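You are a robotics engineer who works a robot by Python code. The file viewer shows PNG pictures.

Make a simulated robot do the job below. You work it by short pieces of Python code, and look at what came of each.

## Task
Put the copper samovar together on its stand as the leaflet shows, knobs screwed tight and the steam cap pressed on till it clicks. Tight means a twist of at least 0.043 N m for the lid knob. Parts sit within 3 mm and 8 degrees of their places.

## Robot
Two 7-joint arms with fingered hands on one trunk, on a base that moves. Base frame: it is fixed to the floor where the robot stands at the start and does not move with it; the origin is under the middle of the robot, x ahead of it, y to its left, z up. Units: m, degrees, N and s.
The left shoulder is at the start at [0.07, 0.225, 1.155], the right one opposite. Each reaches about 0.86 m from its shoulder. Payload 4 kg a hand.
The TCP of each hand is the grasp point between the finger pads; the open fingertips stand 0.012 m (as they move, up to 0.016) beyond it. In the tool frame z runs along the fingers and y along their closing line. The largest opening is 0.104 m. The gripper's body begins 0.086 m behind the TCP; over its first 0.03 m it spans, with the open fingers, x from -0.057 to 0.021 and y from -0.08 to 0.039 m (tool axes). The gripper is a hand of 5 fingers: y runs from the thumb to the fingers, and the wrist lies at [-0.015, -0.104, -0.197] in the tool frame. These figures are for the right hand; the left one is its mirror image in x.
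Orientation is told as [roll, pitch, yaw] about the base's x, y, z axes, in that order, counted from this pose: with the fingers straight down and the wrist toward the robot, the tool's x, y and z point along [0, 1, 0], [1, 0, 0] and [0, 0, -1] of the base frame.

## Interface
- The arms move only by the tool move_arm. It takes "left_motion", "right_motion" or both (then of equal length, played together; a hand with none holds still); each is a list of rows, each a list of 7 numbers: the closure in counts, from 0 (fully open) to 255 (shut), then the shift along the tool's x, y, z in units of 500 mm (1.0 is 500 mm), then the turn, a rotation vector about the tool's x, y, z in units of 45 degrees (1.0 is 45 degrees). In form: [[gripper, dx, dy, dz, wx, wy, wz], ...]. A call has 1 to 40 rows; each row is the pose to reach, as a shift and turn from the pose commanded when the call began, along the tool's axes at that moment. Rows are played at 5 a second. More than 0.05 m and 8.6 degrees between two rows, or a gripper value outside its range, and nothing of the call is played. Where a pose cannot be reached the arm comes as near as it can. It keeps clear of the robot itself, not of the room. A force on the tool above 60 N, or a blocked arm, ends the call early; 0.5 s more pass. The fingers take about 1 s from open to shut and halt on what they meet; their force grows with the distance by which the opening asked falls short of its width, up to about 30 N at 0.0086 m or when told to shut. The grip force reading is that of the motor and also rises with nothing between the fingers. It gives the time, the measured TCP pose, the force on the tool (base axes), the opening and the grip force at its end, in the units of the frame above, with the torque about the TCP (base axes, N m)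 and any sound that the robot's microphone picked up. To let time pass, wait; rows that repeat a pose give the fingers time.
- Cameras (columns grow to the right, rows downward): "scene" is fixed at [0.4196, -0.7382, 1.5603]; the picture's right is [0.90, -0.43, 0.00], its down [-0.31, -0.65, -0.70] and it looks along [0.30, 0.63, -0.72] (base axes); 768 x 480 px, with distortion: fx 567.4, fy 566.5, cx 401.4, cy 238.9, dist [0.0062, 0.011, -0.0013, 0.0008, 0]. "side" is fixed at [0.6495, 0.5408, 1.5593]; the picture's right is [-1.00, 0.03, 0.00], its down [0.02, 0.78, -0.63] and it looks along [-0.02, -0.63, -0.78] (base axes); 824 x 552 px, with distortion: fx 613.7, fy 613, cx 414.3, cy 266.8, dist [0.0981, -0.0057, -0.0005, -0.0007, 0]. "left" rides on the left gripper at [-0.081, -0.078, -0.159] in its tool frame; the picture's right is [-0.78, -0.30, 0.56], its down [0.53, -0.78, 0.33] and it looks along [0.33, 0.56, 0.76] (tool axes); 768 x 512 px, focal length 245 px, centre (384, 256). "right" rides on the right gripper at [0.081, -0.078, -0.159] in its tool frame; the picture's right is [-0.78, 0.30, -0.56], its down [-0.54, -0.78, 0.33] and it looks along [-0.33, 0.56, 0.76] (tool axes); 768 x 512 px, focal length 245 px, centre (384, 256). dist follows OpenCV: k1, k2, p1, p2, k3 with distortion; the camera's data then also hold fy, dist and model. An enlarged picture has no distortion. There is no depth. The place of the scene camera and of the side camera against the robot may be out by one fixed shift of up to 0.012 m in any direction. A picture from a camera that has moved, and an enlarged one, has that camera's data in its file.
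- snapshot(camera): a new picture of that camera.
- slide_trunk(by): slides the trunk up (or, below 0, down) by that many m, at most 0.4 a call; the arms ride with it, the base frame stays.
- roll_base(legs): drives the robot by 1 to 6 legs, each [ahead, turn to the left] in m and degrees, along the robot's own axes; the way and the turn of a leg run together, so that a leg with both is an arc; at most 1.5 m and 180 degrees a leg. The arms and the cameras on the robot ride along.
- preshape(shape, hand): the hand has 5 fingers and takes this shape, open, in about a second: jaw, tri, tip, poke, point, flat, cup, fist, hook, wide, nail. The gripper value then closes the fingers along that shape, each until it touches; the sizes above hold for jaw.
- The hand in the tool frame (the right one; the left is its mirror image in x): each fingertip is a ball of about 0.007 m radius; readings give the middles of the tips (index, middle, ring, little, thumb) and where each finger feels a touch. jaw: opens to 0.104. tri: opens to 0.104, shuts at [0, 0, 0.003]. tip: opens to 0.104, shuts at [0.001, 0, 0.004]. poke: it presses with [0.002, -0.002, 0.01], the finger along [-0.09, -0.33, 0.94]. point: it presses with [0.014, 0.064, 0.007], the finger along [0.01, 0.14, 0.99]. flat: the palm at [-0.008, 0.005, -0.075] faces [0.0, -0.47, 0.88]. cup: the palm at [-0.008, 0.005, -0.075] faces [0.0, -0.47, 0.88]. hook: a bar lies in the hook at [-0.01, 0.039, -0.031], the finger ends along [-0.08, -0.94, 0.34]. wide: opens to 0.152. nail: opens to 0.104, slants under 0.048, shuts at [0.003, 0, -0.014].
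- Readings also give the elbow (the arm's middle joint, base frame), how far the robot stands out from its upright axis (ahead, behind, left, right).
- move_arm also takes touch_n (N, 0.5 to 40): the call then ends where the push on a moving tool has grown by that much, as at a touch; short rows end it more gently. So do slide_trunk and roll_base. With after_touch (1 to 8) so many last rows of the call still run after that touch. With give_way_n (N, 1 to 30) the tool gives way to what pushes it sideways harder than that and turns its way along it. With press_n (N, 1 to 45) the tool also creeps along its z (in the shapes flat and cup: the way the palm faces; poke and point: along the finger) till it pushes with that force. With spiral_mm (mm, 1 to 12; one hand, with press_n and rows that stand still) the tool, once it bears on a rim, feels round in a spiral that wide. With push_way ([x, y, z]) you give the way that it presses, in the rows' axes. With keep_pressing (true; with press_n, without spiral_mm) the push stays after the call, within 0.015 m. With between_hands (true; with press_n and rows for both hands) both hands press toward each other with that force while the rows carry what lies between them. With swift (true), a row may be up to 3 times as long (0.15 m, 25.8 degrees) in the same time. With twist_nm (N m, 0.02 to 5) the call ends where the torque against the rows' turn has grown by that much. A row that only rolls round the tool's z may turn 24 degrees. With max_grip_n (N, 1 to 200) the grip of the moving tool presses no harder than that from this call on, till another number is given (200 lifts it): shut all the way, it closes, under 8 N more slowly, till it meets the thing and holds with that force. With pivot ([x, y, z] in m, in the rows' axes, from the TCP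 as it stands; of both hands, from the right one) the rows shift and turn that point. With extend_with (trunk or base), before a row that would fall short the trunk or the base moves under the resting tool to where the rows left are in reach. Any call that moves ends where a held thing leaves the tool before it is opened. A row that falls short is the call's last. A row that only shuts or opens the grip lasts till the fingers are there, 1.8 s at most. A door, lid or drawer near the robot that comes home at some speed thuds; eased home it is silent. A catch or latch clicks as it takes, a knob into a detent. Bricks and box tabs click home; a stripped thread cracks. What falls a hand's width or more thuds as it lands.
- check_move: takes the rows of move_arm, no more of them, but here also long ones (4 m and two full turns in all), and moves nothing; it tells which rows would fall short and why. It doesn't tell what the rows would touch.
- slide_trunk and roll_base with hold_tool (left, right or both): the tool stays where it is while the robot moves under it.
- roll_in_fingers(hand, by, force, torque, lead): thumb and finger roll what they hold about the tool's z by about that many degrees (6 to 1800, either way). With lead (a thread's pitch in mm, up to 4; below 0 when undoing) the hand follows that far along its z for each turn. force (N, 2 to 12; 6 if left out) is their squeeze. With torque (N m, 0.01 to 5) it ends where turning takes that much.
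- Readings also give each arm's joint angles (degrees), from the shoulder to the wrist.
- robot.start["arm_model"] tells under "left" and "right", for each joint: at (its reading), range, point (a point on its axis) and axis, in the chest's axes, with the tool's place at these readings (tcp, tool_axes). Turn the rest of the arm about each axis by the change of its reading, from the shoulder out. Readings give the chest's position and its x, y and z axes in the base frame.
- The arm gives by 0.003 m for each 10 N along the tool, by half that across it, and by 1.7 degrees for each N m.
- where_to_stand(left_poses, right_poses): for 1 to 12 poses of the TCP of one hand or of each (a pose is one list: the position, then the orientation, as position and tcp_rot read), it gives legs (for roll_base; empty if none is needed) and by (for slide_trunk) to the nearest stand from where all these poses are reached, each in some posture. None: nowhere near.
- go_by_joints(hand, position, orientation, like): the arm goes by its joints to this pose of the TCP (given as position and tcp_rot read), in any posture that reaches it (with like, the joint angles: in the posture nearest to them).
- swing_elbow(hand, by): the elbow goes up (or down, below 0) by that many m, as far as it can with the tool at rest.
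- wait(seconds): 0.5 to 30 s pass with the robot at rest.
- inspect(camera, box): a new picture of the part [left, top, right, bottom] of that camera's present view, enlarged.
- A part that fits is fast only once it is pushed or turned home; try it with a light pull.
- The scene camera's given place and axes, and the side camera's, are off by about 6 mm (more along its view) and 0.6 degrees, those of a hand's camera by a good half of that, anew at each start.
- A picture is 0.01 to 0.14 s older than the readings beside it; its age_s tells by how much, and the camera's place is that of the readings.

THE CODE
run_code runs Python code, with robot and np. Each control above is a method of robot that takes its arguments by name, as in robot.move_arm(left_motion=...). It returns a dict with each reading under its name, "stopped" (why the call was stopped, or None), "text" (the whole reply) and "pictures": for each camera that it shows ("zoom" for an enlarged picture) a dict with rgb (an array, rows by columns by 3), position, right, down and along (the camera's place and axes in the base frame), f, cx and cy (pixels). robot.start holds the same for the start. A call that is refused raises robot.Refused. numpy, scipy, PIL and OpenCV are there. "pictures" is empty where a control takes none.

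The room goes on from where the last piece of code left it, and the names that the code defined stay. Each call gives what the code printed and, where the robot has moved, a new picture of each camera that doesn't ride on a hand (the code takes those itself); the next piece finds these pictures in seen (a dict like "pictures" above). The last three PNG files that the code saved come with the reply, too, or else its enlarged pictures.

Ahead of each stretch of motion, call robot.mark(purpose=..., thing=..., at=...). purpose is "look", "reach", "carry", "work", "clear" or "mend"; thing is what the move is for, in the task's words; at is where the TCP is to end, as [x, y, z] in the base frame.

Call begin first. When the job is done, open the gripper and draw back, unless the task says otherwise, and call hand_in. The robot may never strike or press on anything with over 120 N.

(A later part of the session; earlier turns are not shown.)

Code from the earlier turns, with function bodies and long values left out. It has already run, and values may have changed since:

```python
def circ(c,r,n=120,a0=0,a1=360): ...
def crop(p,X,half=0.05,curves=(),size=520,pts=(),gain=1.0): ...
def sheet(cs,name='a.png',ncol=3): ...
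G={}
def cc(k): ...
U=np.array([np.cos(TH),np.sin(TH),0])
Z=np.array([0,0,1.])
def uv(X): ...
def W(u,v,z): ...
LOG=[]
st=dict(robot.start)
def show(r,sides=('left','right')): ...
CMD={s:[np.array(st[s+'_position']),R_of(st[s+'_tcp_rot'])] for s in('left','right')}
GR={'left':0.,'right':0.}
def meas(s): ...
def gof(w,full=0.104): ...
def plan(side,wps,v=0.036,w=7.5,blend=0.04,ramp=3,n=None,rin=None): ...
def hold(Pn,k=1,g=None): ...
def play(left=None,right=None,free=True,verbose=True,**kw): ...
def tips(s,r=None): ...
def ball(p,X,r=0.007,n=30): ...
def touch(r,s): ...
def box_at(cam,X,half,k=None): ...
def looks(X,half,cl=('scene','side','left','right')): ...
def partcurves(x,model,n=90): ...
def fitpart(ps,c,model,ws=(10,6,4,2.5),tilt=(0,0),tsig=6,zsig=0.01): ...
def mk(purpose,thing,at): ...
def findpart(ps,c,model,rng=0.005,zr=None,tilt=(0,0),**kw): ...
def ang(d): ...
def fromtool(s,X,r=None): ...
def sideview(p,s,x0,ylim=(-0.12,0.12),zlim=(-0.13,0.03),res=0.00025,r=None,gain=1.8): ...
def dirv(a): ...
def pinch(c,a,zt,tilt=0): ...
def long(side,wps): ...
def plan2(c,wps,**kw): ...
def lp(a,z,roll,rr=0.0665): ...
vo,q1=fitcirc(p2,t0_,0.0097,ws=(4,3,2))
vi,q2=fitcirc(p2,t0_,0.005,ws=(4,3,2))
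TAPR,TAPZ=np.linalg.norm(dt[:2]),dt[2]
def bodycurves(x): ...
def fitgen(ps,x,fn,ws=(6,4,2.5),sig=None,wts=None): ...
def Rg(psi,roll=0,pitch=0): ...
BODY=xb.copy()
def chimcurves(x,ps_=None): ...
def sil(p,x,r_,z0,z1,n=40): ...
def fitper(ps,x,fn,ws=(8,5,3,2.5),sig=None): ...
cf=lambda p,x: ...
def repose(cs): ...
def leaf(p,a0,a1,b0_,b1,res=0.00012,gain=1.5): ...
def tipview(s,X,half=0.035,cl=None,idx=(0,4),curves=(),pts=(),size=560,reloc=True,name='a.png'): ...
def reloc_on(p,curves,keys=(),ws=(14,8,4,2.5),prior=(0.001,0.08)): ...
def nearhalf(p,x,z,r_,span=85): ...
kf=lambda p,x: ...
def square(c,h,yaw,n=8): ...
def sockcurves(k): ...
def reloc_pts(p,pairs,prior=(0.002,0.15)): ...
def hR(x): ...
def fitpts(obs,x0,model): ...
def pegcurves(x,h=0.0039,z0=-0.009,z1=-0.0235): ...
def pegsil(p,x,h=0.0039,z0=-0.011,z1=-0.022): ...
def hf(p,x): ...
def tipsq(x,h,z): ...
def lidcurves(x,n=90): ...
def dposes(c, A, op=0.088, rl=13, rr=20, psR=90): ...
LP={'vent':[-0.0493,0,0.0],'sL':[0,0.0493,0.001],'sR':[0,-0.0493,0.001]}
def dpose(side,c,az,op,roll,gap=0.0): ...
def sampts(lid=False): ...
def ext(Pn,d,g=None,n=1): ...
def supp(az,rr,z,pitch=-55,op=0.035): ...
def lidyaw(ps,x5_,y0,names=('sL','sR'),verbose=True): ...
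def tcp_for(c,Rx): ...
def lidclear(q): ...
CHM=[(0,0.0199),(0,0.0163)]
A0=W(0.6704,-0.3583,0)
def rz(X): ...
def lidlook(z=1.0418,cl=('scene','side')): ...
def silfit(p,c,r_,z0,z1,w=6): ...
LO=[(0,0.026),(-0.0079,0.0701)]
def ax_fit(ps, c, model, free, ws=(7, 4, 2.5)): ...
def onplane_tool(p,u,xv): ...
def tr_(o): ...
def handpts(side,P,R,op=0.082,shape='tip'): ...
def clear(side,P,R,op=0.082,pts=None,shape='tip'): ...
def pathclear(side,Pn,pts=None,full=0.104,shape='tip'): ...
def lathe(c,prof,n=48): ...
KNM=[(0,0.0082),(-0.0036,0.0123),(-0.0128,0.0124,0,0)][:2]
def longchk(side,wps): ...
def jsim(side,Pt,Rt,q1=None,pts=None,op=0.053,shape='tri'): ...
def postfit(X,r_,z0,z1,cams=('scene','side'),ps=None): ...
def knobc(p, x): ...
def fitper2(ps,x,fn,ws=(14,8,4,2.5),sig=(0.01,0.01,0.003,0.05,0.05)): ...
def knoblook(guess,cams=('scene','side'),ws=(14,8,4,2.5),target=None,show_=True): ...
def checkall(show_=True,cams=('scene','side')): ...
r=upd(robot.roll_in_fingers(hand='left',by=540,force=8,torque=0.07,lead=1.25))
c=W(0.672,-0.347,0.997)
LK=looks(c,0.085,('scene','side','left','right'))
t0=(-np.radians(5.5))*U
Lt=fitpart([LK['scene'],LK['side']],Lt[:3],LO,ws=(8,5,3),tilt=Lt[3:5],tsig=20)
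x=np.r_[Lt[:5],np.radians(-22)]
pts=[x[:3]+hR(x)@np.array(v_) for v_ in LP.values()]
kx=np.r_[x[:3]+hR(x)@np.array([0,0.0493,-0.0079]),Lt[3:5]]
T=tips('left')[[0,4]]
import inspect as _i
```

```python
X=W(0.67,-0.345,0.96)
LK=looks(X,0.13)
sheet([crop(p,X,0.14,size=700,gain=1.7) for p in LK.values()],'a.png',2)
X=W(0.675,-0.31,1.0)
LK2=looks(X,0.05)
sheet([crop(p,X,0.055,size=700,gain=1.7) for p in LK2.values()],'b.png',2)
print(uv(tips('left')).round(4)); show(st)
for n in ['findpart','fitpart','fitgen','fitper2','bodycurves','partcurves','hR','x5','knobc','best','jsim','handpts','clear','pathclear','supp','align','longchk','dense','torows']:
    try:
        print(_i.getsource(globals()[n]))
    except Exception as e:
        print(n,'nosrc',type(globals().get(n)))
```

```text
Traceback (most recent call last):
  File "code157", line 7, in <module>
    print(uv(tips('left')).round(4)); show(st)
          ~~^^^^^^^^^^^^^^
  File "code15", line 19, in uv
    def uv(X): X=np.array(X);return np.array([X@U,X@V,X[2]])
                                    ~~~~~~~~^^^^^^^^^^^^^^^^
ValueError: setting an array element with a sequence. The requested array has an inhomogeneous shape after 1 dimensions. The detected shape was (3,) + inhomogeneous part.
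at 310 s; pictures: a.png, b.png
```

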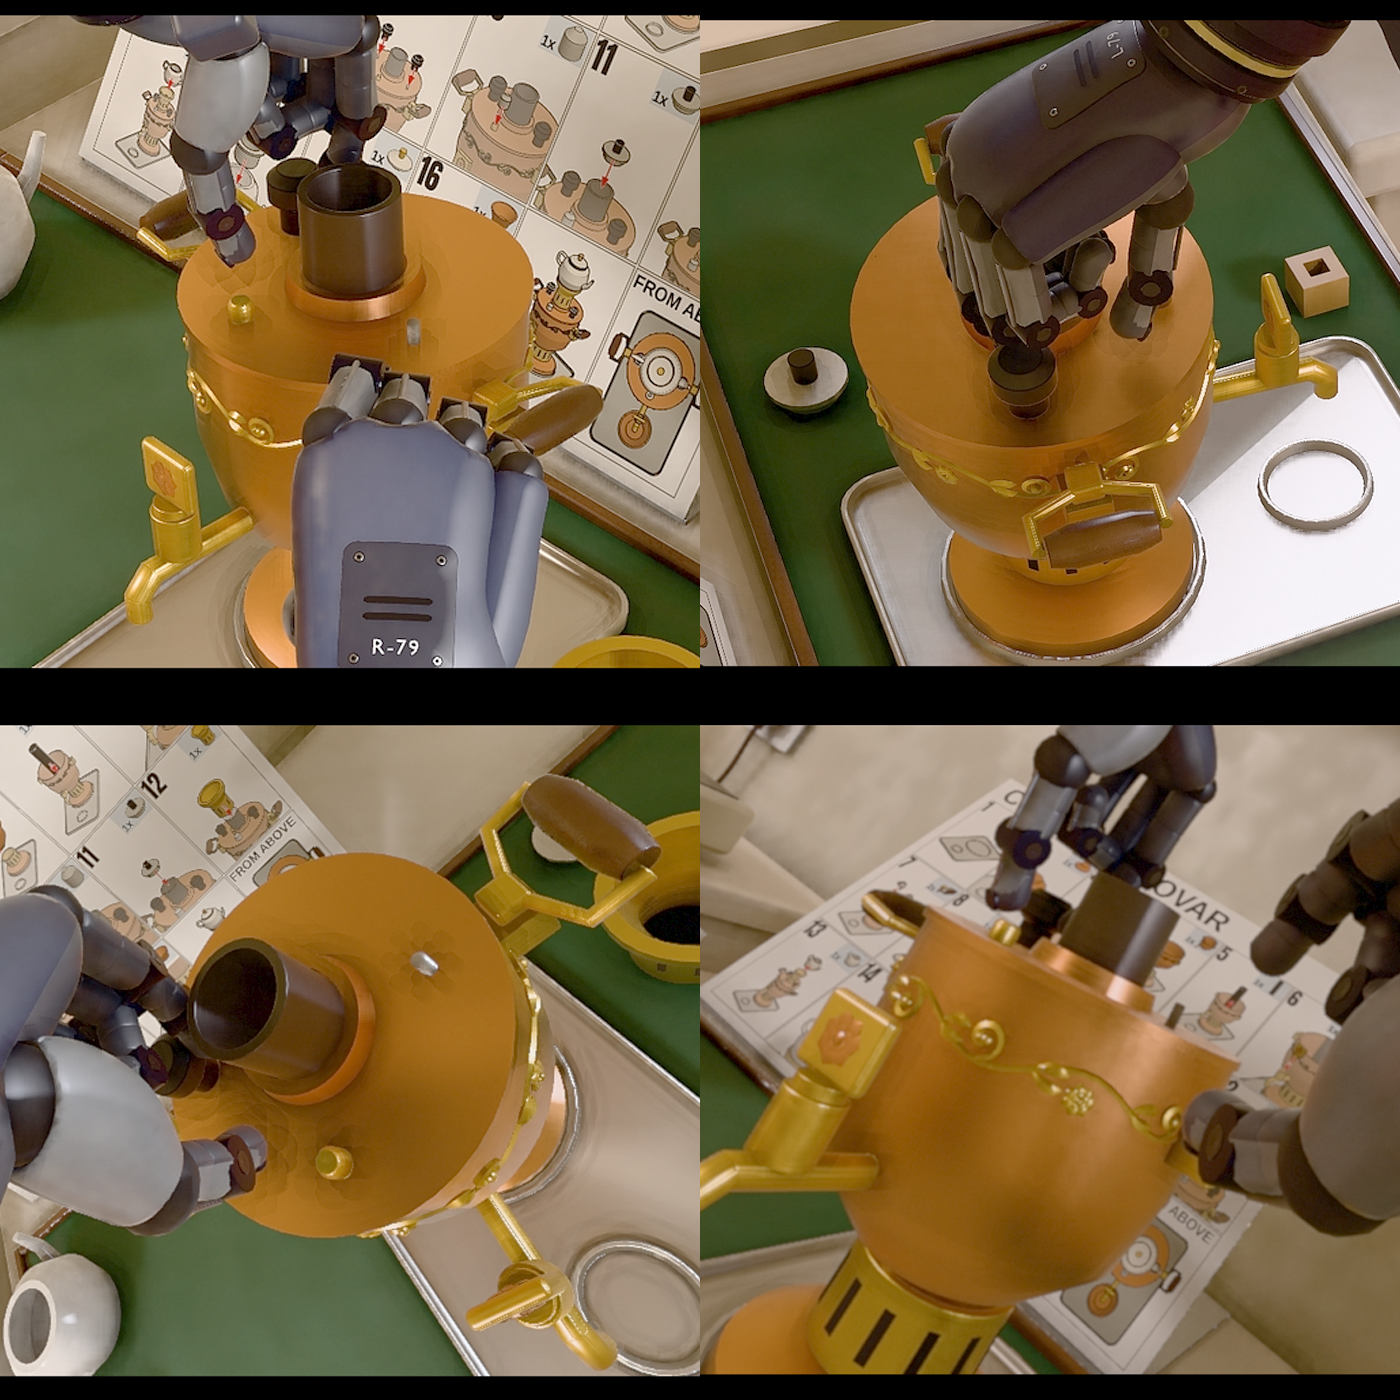

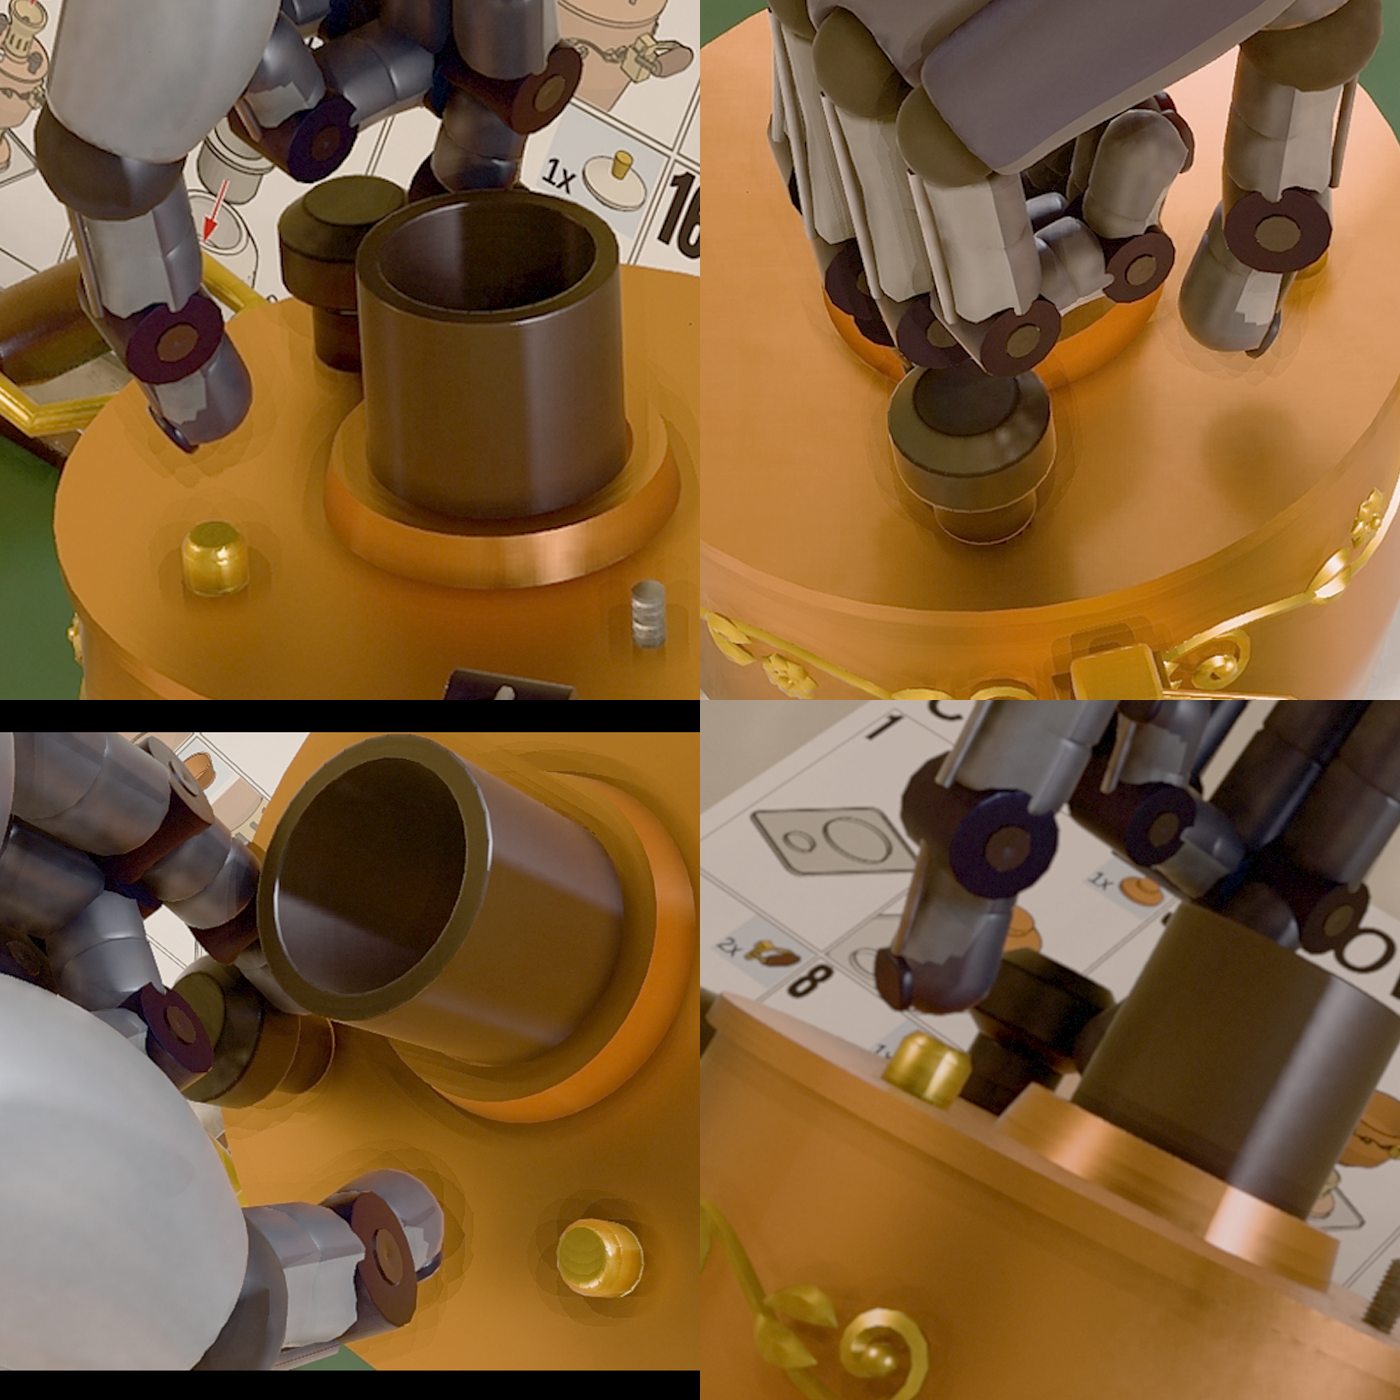

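```python
print(uv(tips('left').T).T.round(4) if False else np.array([uv(t) for t in tips('left')]).round(4)); show(st)
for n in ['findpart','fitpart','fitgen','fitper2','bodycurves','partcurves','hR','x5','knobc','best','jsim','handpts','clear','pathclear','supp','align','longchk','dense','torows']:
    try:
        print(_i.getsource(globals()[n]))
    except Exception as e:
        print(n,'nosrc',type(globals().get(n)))
print(BODY, LO, LP, CHM, KNM)
```

```text
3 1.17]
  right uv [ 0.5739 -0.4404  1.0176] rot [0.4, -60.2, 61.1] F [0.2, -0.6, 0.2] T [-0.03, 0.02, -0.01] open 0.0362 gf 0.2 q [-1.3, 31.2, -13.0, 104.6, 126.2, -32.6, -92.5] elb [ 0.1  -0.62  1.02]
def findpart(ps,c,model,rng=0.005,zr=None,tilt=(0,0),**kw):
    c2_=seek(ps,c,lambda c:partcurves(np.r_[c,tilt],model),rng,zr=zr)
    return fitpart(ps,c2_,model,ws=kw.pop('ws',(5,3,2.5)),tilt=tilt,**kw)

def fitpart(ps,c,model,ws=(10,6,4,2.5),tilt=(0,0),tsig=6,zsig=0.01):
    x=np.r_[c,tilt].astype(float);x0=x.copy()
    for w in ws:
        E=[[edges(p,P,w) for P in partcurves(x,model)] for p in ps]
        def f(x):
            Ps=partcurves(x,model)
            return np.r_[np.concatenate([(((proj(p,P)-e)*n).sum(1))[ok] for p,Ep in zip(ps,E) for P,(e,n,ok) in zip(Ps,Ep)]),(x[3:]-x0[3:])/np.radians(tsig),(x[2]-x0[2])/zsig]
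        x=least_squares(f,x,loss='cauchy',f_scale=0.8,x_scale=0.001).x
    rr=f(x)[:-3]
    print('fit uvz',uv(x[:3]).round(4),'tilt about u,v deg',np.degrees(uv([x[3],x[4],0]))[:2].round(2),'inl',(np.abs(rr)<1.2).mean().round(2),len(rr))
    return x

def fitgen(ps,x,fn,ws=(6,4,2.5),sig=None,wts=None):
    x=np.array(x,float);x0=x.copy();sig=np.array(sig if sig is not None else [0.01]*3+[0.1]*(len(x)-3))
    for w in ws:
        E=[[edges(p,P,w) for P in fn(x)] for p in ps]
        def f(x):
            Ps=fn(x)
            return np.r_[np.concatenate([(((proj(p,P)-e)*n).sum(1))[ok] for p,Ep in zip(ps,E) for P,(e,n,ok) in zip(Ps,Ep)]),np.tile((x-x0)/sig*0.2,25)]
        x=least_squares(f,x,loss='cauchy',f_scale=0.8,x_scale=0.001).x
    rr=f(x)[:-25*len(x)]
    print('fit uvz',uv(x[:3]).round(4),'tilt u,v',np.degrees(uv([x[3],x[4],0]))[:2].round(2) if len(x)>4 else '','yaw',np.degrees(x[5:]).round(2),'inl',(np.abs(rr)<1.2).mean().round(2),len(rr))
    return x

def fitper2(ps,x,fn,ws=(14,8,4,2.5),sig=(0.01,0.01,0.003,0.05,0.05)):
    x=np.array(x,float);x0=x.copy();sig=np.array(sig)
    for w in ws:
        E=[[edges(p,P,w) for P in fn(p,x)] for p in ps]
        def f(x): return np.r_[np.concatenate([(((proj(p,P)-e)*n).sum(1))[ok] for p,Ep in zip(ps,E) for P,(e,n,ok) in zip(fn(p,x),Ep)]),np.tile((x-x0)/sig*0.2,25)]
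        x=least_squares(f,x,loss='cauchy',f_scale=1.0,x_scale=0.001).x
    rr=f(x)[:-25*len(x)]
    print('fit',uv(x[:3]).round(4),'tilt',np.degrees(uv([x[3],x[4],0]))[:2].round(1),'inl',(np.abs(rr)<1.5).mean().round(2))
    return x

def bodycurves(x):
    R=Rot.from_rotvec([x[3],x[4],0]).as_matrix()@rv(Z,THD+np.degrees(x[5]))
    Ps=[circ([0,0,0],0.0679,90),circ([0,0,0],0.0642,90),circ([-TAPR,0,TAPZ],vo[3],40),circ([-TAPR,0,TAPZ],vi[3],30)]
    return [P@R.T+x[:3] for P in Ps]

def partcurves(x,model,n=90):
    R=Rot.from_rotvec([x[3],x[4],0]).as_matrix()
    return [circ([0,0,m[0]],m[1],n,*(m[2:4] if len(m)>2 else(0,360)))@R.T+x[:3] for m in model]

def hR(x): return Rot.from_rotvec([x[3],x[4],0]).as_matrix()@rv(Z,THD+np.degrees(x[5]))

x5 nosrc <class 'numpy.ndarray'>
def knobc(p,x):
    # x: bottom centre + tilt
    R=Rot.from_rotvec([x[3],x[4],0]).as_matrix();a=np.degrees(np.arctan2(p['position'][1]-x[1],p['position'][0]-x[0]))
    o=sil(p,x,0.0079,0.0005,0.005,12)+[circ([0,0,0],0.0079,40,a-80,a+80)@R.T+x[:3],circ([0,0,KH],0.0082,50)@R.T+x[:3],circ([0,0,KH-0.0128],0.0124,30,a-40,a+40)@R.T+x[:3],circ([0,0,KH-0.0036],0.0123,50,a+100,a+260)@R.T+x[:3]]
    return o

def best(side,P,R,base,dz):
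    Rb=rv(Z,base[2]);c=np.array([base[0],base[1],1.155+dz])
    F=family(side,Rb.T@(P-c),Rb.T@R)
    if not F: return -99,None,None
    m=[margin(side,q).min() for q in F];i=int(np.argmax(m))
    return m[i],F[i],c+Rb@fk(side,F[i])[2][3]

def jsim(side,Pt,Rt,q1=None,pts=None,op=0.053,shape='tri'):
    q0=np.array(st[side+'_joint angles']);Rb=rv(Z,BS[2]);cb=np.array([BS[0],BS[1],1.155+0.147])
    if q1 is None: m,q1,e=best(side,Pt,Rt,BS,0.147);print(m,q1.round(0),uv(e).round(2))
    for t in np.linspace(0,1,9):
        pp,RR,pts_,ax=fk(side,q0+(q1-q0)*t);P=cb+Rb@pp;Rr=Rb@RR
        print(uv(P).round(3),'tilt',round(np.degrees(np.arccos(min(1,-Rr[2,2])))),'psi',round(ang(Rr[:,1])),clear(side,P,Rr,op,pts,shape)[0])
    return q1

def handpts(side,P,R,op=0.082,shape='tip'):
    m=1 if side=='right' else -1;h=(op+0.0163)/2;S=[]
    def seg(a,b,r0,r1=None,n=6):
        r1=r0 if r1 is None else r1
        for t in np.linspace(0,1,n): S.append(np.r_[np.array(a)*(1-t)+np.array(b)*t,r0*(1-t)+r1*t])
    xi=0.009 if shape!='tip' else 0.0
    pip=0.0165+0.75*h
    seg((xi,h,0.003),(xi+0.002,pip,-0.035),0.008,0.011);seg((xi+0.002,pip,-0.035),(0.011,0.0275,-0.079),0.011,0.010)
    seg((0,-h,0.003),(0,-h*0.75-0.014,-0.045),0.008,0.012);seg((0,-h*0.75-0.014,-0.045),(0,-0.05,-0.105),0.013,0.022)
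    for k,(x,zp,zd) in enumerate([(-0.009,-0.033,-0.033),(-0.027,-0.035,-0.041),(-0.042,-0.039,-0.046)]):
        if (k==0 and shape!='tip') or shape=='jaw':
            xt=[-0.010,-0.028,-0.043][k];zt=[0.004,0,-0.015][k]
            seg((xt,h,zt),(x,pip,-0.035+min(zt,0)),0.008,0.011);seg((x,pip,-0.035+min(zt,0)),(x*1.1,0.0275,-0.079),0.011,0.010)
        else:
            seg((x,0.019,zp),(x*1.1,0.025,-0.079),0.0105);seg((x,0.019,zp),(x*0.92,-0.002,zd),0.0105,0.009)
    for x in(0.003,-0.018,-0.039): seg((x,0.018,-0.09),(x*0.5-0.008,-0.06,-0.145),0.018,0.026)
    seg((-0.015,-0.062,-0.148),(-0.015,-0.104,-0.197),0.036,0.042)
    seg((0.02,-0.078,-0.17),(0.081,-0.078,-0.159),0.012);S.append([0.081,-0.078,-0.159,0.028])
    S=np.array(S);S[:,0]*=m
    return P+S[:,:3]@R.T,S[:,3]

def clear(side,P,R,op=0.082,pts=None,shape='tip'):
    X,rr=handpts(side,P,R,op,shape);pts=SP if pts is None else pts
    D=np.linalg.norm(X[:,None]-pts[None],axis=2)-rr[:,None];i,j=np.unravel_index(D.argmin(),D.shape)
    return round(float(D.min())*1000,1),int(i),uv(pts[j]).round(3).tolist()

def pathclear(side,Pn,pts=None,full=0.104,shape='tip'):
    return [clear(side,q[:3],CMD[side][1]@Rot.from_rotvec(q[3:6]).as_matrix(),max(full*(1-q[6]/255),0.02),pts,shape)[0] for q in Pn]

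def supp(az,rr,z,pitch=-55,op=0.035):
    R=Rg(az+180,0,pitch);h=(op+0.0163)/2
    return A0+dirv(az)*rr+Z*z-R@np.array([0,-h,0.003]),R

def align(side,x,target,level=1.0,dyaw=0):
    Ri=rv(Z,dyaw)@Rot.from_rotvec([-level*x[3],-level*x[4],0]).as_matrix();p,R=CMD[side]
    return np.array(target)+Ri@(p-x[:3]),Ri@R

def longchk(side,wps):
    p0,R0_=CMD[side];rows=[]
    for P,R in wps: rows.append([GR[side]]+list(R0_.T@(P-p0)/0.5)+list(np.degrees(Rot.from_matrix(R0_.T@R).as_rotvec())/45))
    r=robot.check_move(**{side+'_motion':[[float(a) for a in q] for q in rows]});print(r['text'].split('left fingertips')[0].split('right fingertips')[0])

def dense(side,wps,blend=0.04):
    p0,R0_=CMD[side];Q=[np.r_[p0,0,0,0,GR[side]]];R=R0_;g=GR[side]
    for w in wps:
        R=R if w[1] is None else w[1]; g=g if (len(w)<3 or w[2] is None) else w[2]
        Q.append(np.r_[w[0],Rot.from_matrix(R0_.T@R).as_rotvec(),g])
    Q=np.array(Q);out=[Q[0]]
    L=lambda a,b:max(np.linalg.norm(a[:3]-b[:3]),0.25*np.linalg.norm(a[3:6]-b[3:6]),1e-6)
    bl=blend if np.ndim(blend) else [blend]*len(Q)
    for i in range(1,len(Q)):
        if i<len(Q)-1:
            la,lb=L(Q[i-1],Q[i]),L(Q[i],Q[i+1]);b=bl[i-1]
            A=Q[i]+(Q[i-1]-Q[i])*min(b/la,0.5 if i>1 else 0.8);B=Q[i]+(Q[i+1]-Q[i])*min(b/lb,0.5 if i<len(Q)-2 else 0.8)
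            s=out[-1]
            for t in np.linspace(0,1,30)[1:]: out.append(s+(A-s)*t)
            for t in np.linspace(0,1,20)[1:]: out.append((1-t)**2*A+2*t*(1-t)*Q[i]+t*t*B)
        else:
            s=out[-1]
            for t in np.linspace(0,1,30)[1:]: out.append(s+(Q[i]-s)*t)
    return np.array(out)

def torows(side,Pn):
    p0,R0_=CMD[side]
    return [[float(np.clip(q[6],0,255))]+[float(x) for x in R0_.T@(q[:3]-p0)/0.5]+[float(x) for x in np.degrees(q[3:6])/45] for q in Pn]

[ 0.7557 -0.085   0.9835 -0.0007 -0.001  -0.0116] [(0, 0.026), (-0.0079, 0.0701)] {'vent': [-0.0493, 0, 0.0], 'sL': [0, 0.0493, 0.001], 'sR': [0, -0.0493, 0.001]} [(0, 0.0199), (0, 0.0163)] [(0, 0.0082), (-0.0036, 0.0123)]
at 310 s; pictures: none, as the robot has not moved
```

```python
print(np.array([uv(t) for t in tips('left')]).round(4))
print(LOG[-1]['text'][:2500])
print('F uv',uv(st['left_force']))
```

```text
[[ 0.686  -0.3183  1.0054]
 [ 0.6664 -0.2995  1.0592]
 [ 0.6648 -0.2835  1.0682]
 [ 0.6666 -0.2734  1.0743]
 [ 0.649  -0.3001  1.0046]]
t: 309.8
left_position: [0.7353, -0.0398, 1.0084]
left_tcp_rot: [0.6, -1.2, 11.5]
left_force: [-0.5, -2.4, 0.7]
left_mean force: [-0.07, 0.14, 0.04]
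left_torque: [0.0, 0.01, -0.06]
left_opening: 0.032
left_gripper_force: 0.0
left_shape: tip
left_fingertips: [[-0.0062, 0.0188, 0.0033], [0.0094, -0.0026, -0.0508], [0.0249, -0.0068, -0.0597], [0.0353, -0.0067, -0.0657], [0.0051, -0.0208, 0.0034]]
left_touch: [[-0.0019, 0.0191, 0.0023], -, -, -, -]
left_joint angles: [63.4, 21.0, -74.3, 98.3, 29.6, -87.0, 71.4]
left_elbow: [0.465, 0.2144, 1.1675]
right_position: [0.6961, -0.197, 1.0176]
right_tcp_rot: [0.4, -60.2, 61.1]
right_force: [0.2, -0.6, 0.2]
right_mean force: [-0.03, 0.05, -0.21]
right_torque: [-0.03, 0.02, -0.01]
right_opening: 0.0362
right_gripper_force: 0.2
right_shape: tip
right_fingertips: [[0.0004, 0.0236, 0.0039], [-0.009, -0.0039, -0.0473], [-0.0245, -0.0066, -0.0555], [-0.0375, -0.0088, -0.0618], [-0.0001, -0.0263, 0.0031]]
right_joint angles: [-1.3, 31.2, -13.0, 104.6, 126.2, -32.6, -92.5]
right_elbow: [0.3233, -0.5402, 1.016]
trunk travel left (down, up): [-0.797, 0.143]
robot x, y, heading: [0.1753, -0.168, 10.4]
stands out: [0.622, 0.27, 0.392, 0.467]
chest position: [0.1745, -0.1689, 1.3026]
chest axes: [[0.9843, 0.1764, 0.0001], [-0.1764, 0.9843, 0.0005], [0.0, -0.0005, 1.0]]
fingers rolled: 550.0
strokes: 10
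F uv [-1.352 -2.045  0.7  ]
at 310 s; pictures: none, as the robot has not moved
```

```python
GR['left']=gof(0.032);CMD['left']=list(meas('left'))
P=CMD['left'][0]+W(-0.005,-0.0165,0.003)
mk('mend','samovar body',P)
Pn=plan('left',[(P,None,None)],v=0.0022,ramp=2);print(len(Pn))
r=play(left=hold(Pn,1));touch(r,'left')
print(np.array([uv(t) for t in tips('left')]).round(4))
L,F=checkall()
X=W(0.675,-0.32,1.0)
LK2=looks(X,0.05)
sheet([crop(p,X,0.055,size=700,gain=1.7) for p in LK2.values()],'b.png',2)
```

```text
10
left meas-target mm(uvz) [ 0.3  0.7 -0.3] deg [-0.  -0.   0.1]
t 313.1 stopped: None
  left uv [ 0.6638 -0.3246  1.0111] rot [0.6, -1.2, 11.6] F [-0.3, -1.0, -0.4] T [0.0, 0.05, 0.01] open 0.0316 gf 0.1 q [63.7, 18.3, -74.4, 97.0, 29.0, -88.3, 72.1] elb [0.51 0.01 1.17]
  >> ["left joints allow a turn about the tool's z of: [160.0, -120.0]"]
   left_fingertips: [[0.0001, 0.0219, 0.0041], [0.0092, -0.0036, -0.0468], [0.0249, -0.0072, -0.0555], [0.0359, -0.0083, -0.0619], [-0.0002, -0.0239, 0.0035]]
[[ 0.6855 -0.3284  1.0075]
 [ 0.6608 -0.3153  1.0579]
 [ 0.6598 -0.2992  1.0667]
 [ 0.6605 -0.2883  1.0732]
 [ 0.6403 -0.3206  1.0071]]
lid fit uvz [ 0.6707 -0.3552  0.9955] tilt about u,v deg [-0.    0.18] inl 0.82 319
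foot fit uvz [ 0.6708 -0.3576  0.8242] tilt about u,v deg [-0.76 -0.36] inl 0.75 138
at 313 s; pictures: scene, side, a.png, b.png
```

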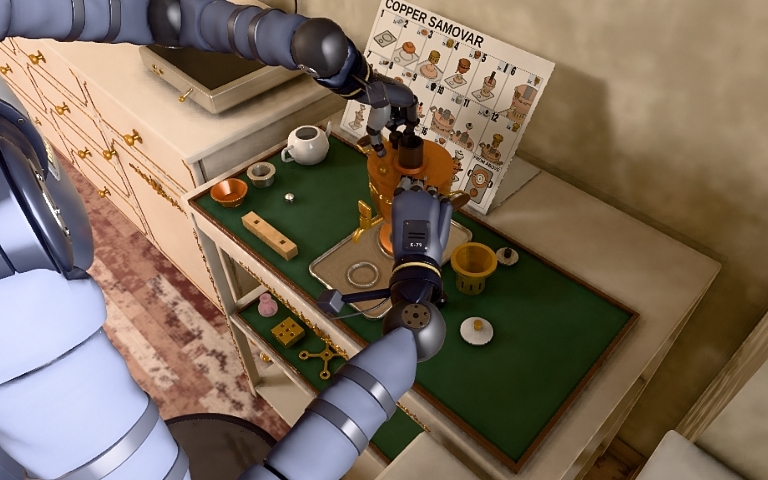

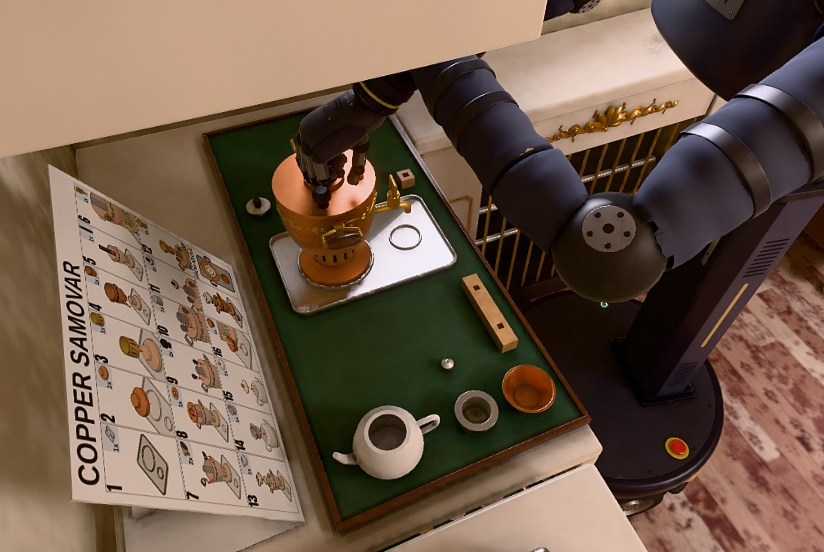

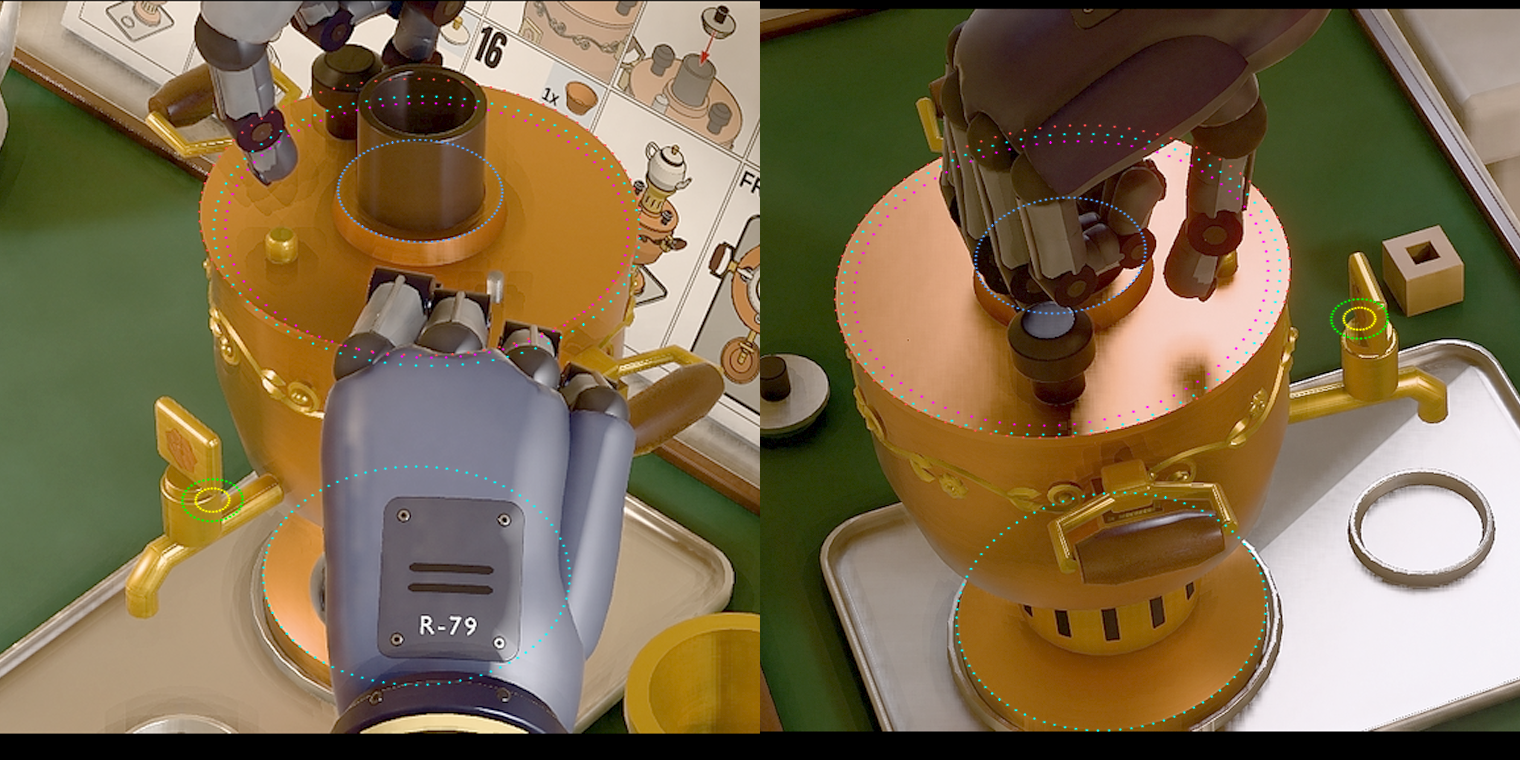

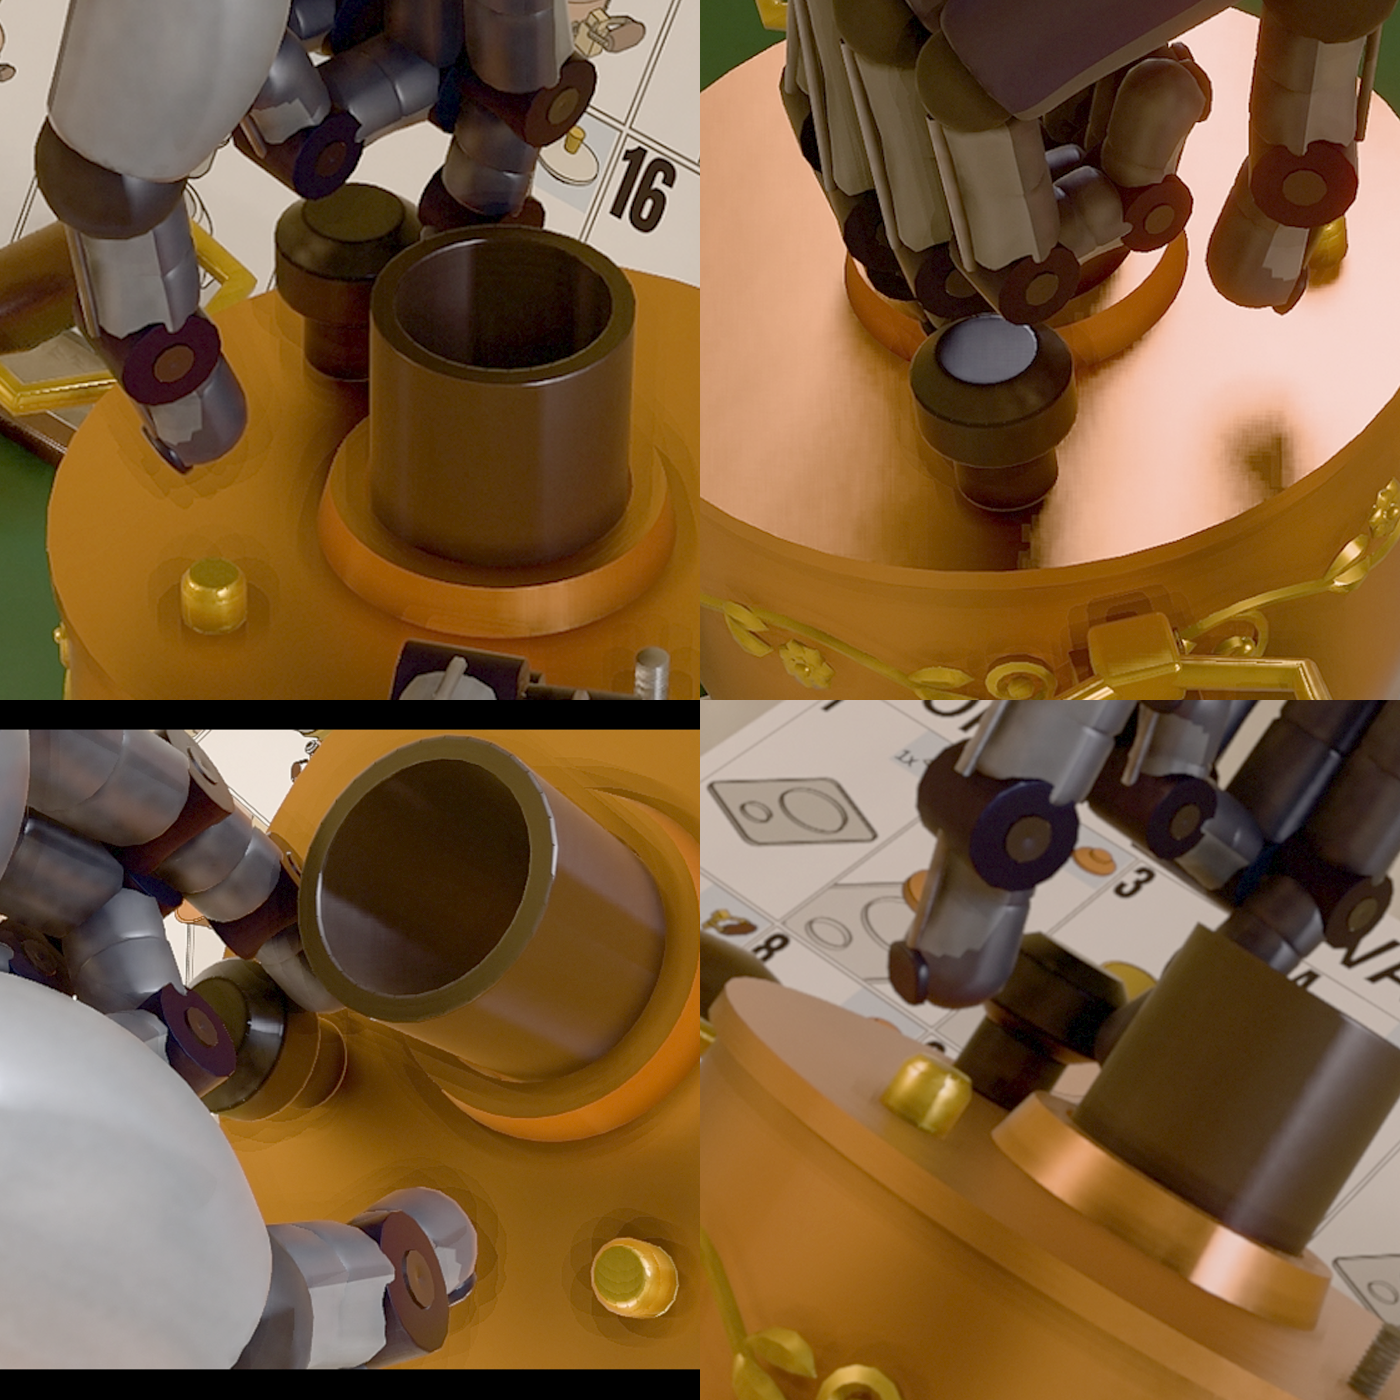

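```python
print(TAPR,TAPZ,vo,vi)
y=lidyaw([box_at('scene',L[:3],0.08)],L,-21,names=('sR',))
kb,_=knoblook(np.r_[W(0.6885,-0.3095,0.9876),0,0],show_=False)
print('knob az',ang(kb[:3]-L[:3]),np.linalg.norm((kb[:3]-L[:3])[:2]))
B2=BODY.copy();B2[5]=np.radians(-8);B2[:2]=W(0.6706,-0.3565,0)[:2]
X=W(0.57,-0.345,0.92)
LT=looks(X,0.045)
def tapc(p,x):
    R=hR(x);c=x[:3]+R@np.array([-TAPR,0,TAPZ]);a=np.degrees(np.arctan2(p['position'][1]-c[1],p['position'][0]-c[0]))
    return sil(p,np.r_[c,0,0],vo[3],-0.014,-0.002,12)+[circ(c,vo[3],30,a-90,a+90)]
sheet([crop(p,X,0.05,tapc(p,B2),size=700,gain=1.7) for p in LT.values()],'b.png',2)
```

```text
0.09804829272008893 -0.05394149910125722 [ 0.8165 -0.3702  0.8738  0.0095] [ 0.8165 -0.37    0.874   0.0053]
yaw [-22.91] n 1 res mm [-0.4 -1.3]
fit [ 0.687  -0.3089  0.988 ] tilt [0.  0.9] inl 0.75
off to stud mm [17.6  0.1 -8.6]
knob az 70.5925029656696 0.04900670445683158
at 313 s; pictures: b.png
```

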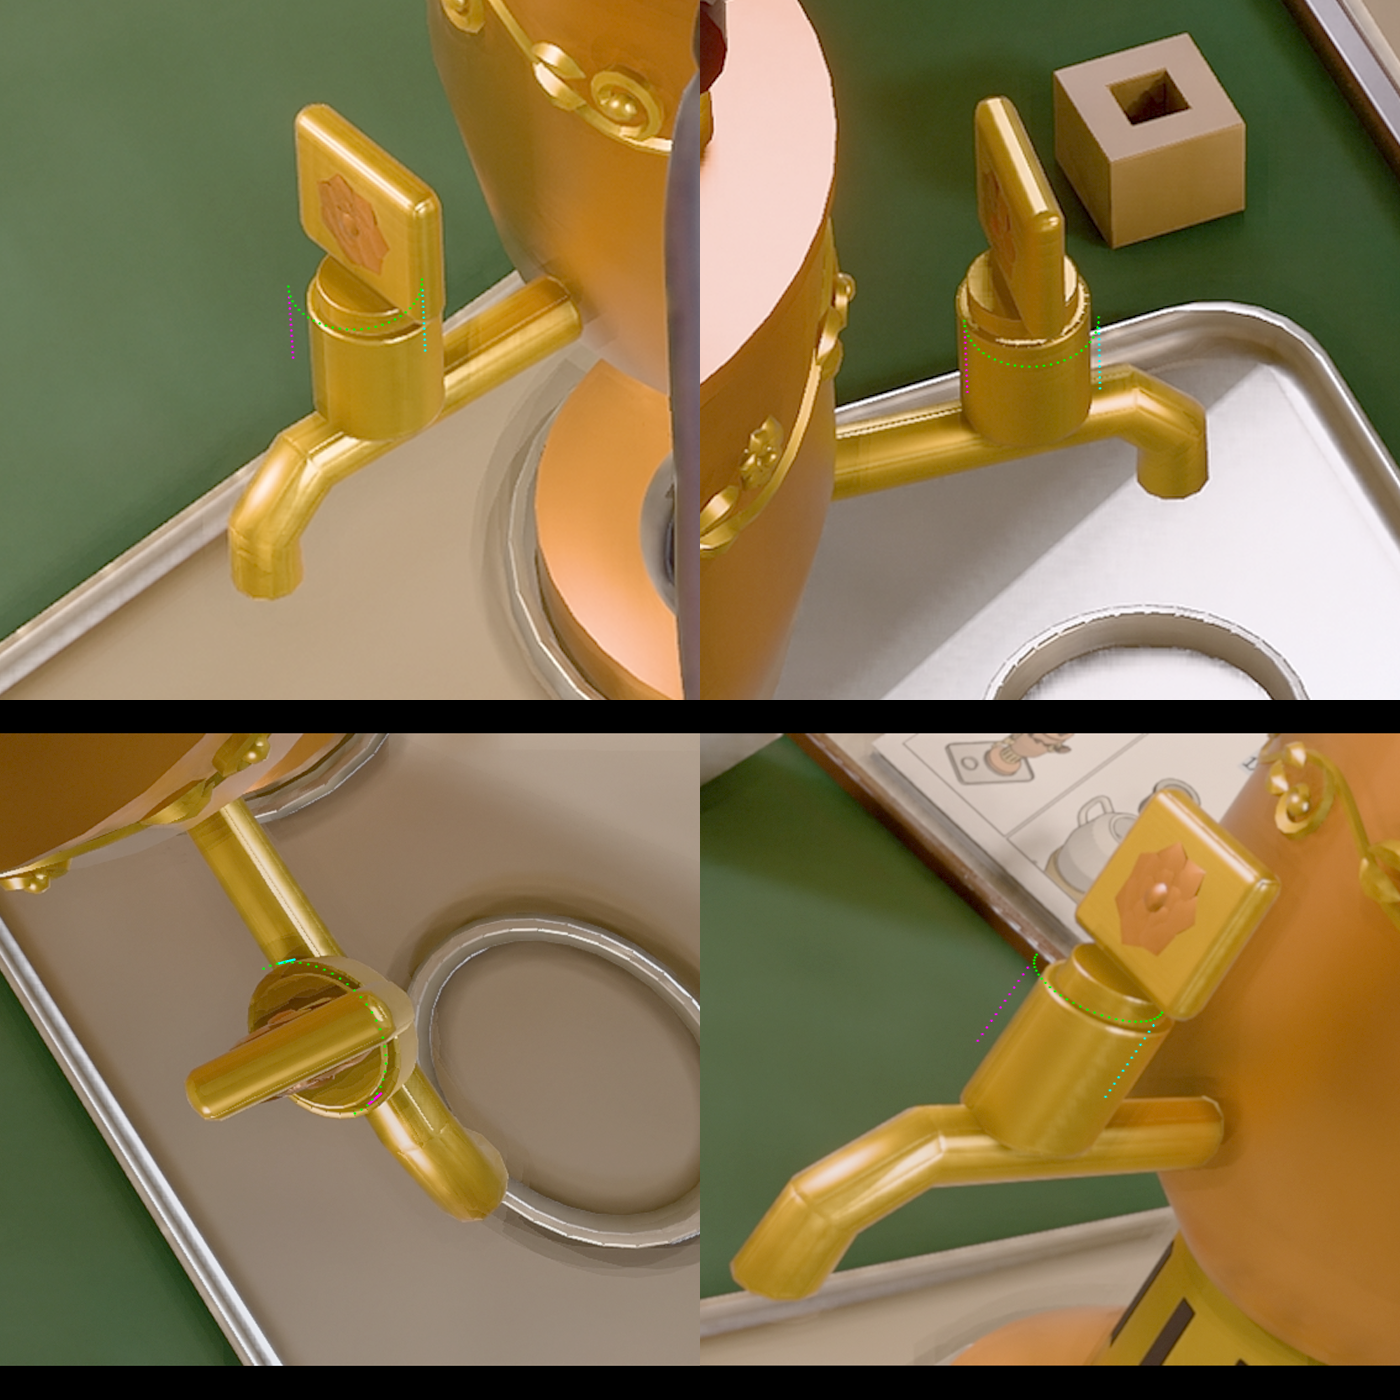

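```python
def valvec(p,x):
    a=np.degrees(np.arctan2(p['position'][1]-x[1],p['position'][0]-x[0]))
    return sil(p,x,vo[3],-0.014,-0.002,14)+[circ(x[:3],vo[3],30,a-70,a+70)]
def tapfit(guess,cams=('scene','side'),show_=False):
    LT=looks(guess,0.03,cams)
    xv=fitper2(list(LT.values()),np.r_[guess,0,0],valvec,ws=(12,7,4,2.5),sig=(0.01,0.01,0.001,0.005,0.005))
    if show_: sheet([crop(p,guess,0.03,valvec(p,xv),size=600,gain=1.7) for p in LT.values()],'b.png',len(cams))
    return xv
xv=tapfit(W(0.5732,-0.347,0.9296),show_=True)
print('yaw about A0',ang(A0+Z*xv[2]-xv[:3]),'about lid',ang(L[:3]-xv[:3]))
ch=findpart([box_at(k,W(0.6706,-0.356,1.0297),0.04) for k in('scene','left')],W(0.6706,-0.356,1.0297),CHM,rng=0.003,zr=0.0005,tsig=1,zsig=0.0003)
print(G['neck_o'],G['neck_i'],G['foot_rim'],uv(G['foot_rim'][:3]))
X=W(0.6704,-0.3583,0.86)
LN=looks(X,0.07,('side','right','scene'))
sheet([crop(p,X,0.07,size=620,gain=1.8) for p in LN.values()],'a.png',3)
```

```text
fit [ 0.5734 -0.347   0.9301] tilt [0.  0.2] inl 0.85
yaw about A0 -6.663730169761097 about lid -4.816755221053763
fit uvz [ 0.6682 -0.3537  1.0316] tilt about u,v deg [0.06 1.48] inl 0.7 303
[ 0.7556 -0.0855  0.8733  0.0325] [ 0.7556 -0.0855  0.8733  0.0283] [ 0.7557 -0.0851  0.8233  0.055 ] [ 0.6707 -0.3585  0.8233]
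at 313 s; pictures: b.png, a.png
```

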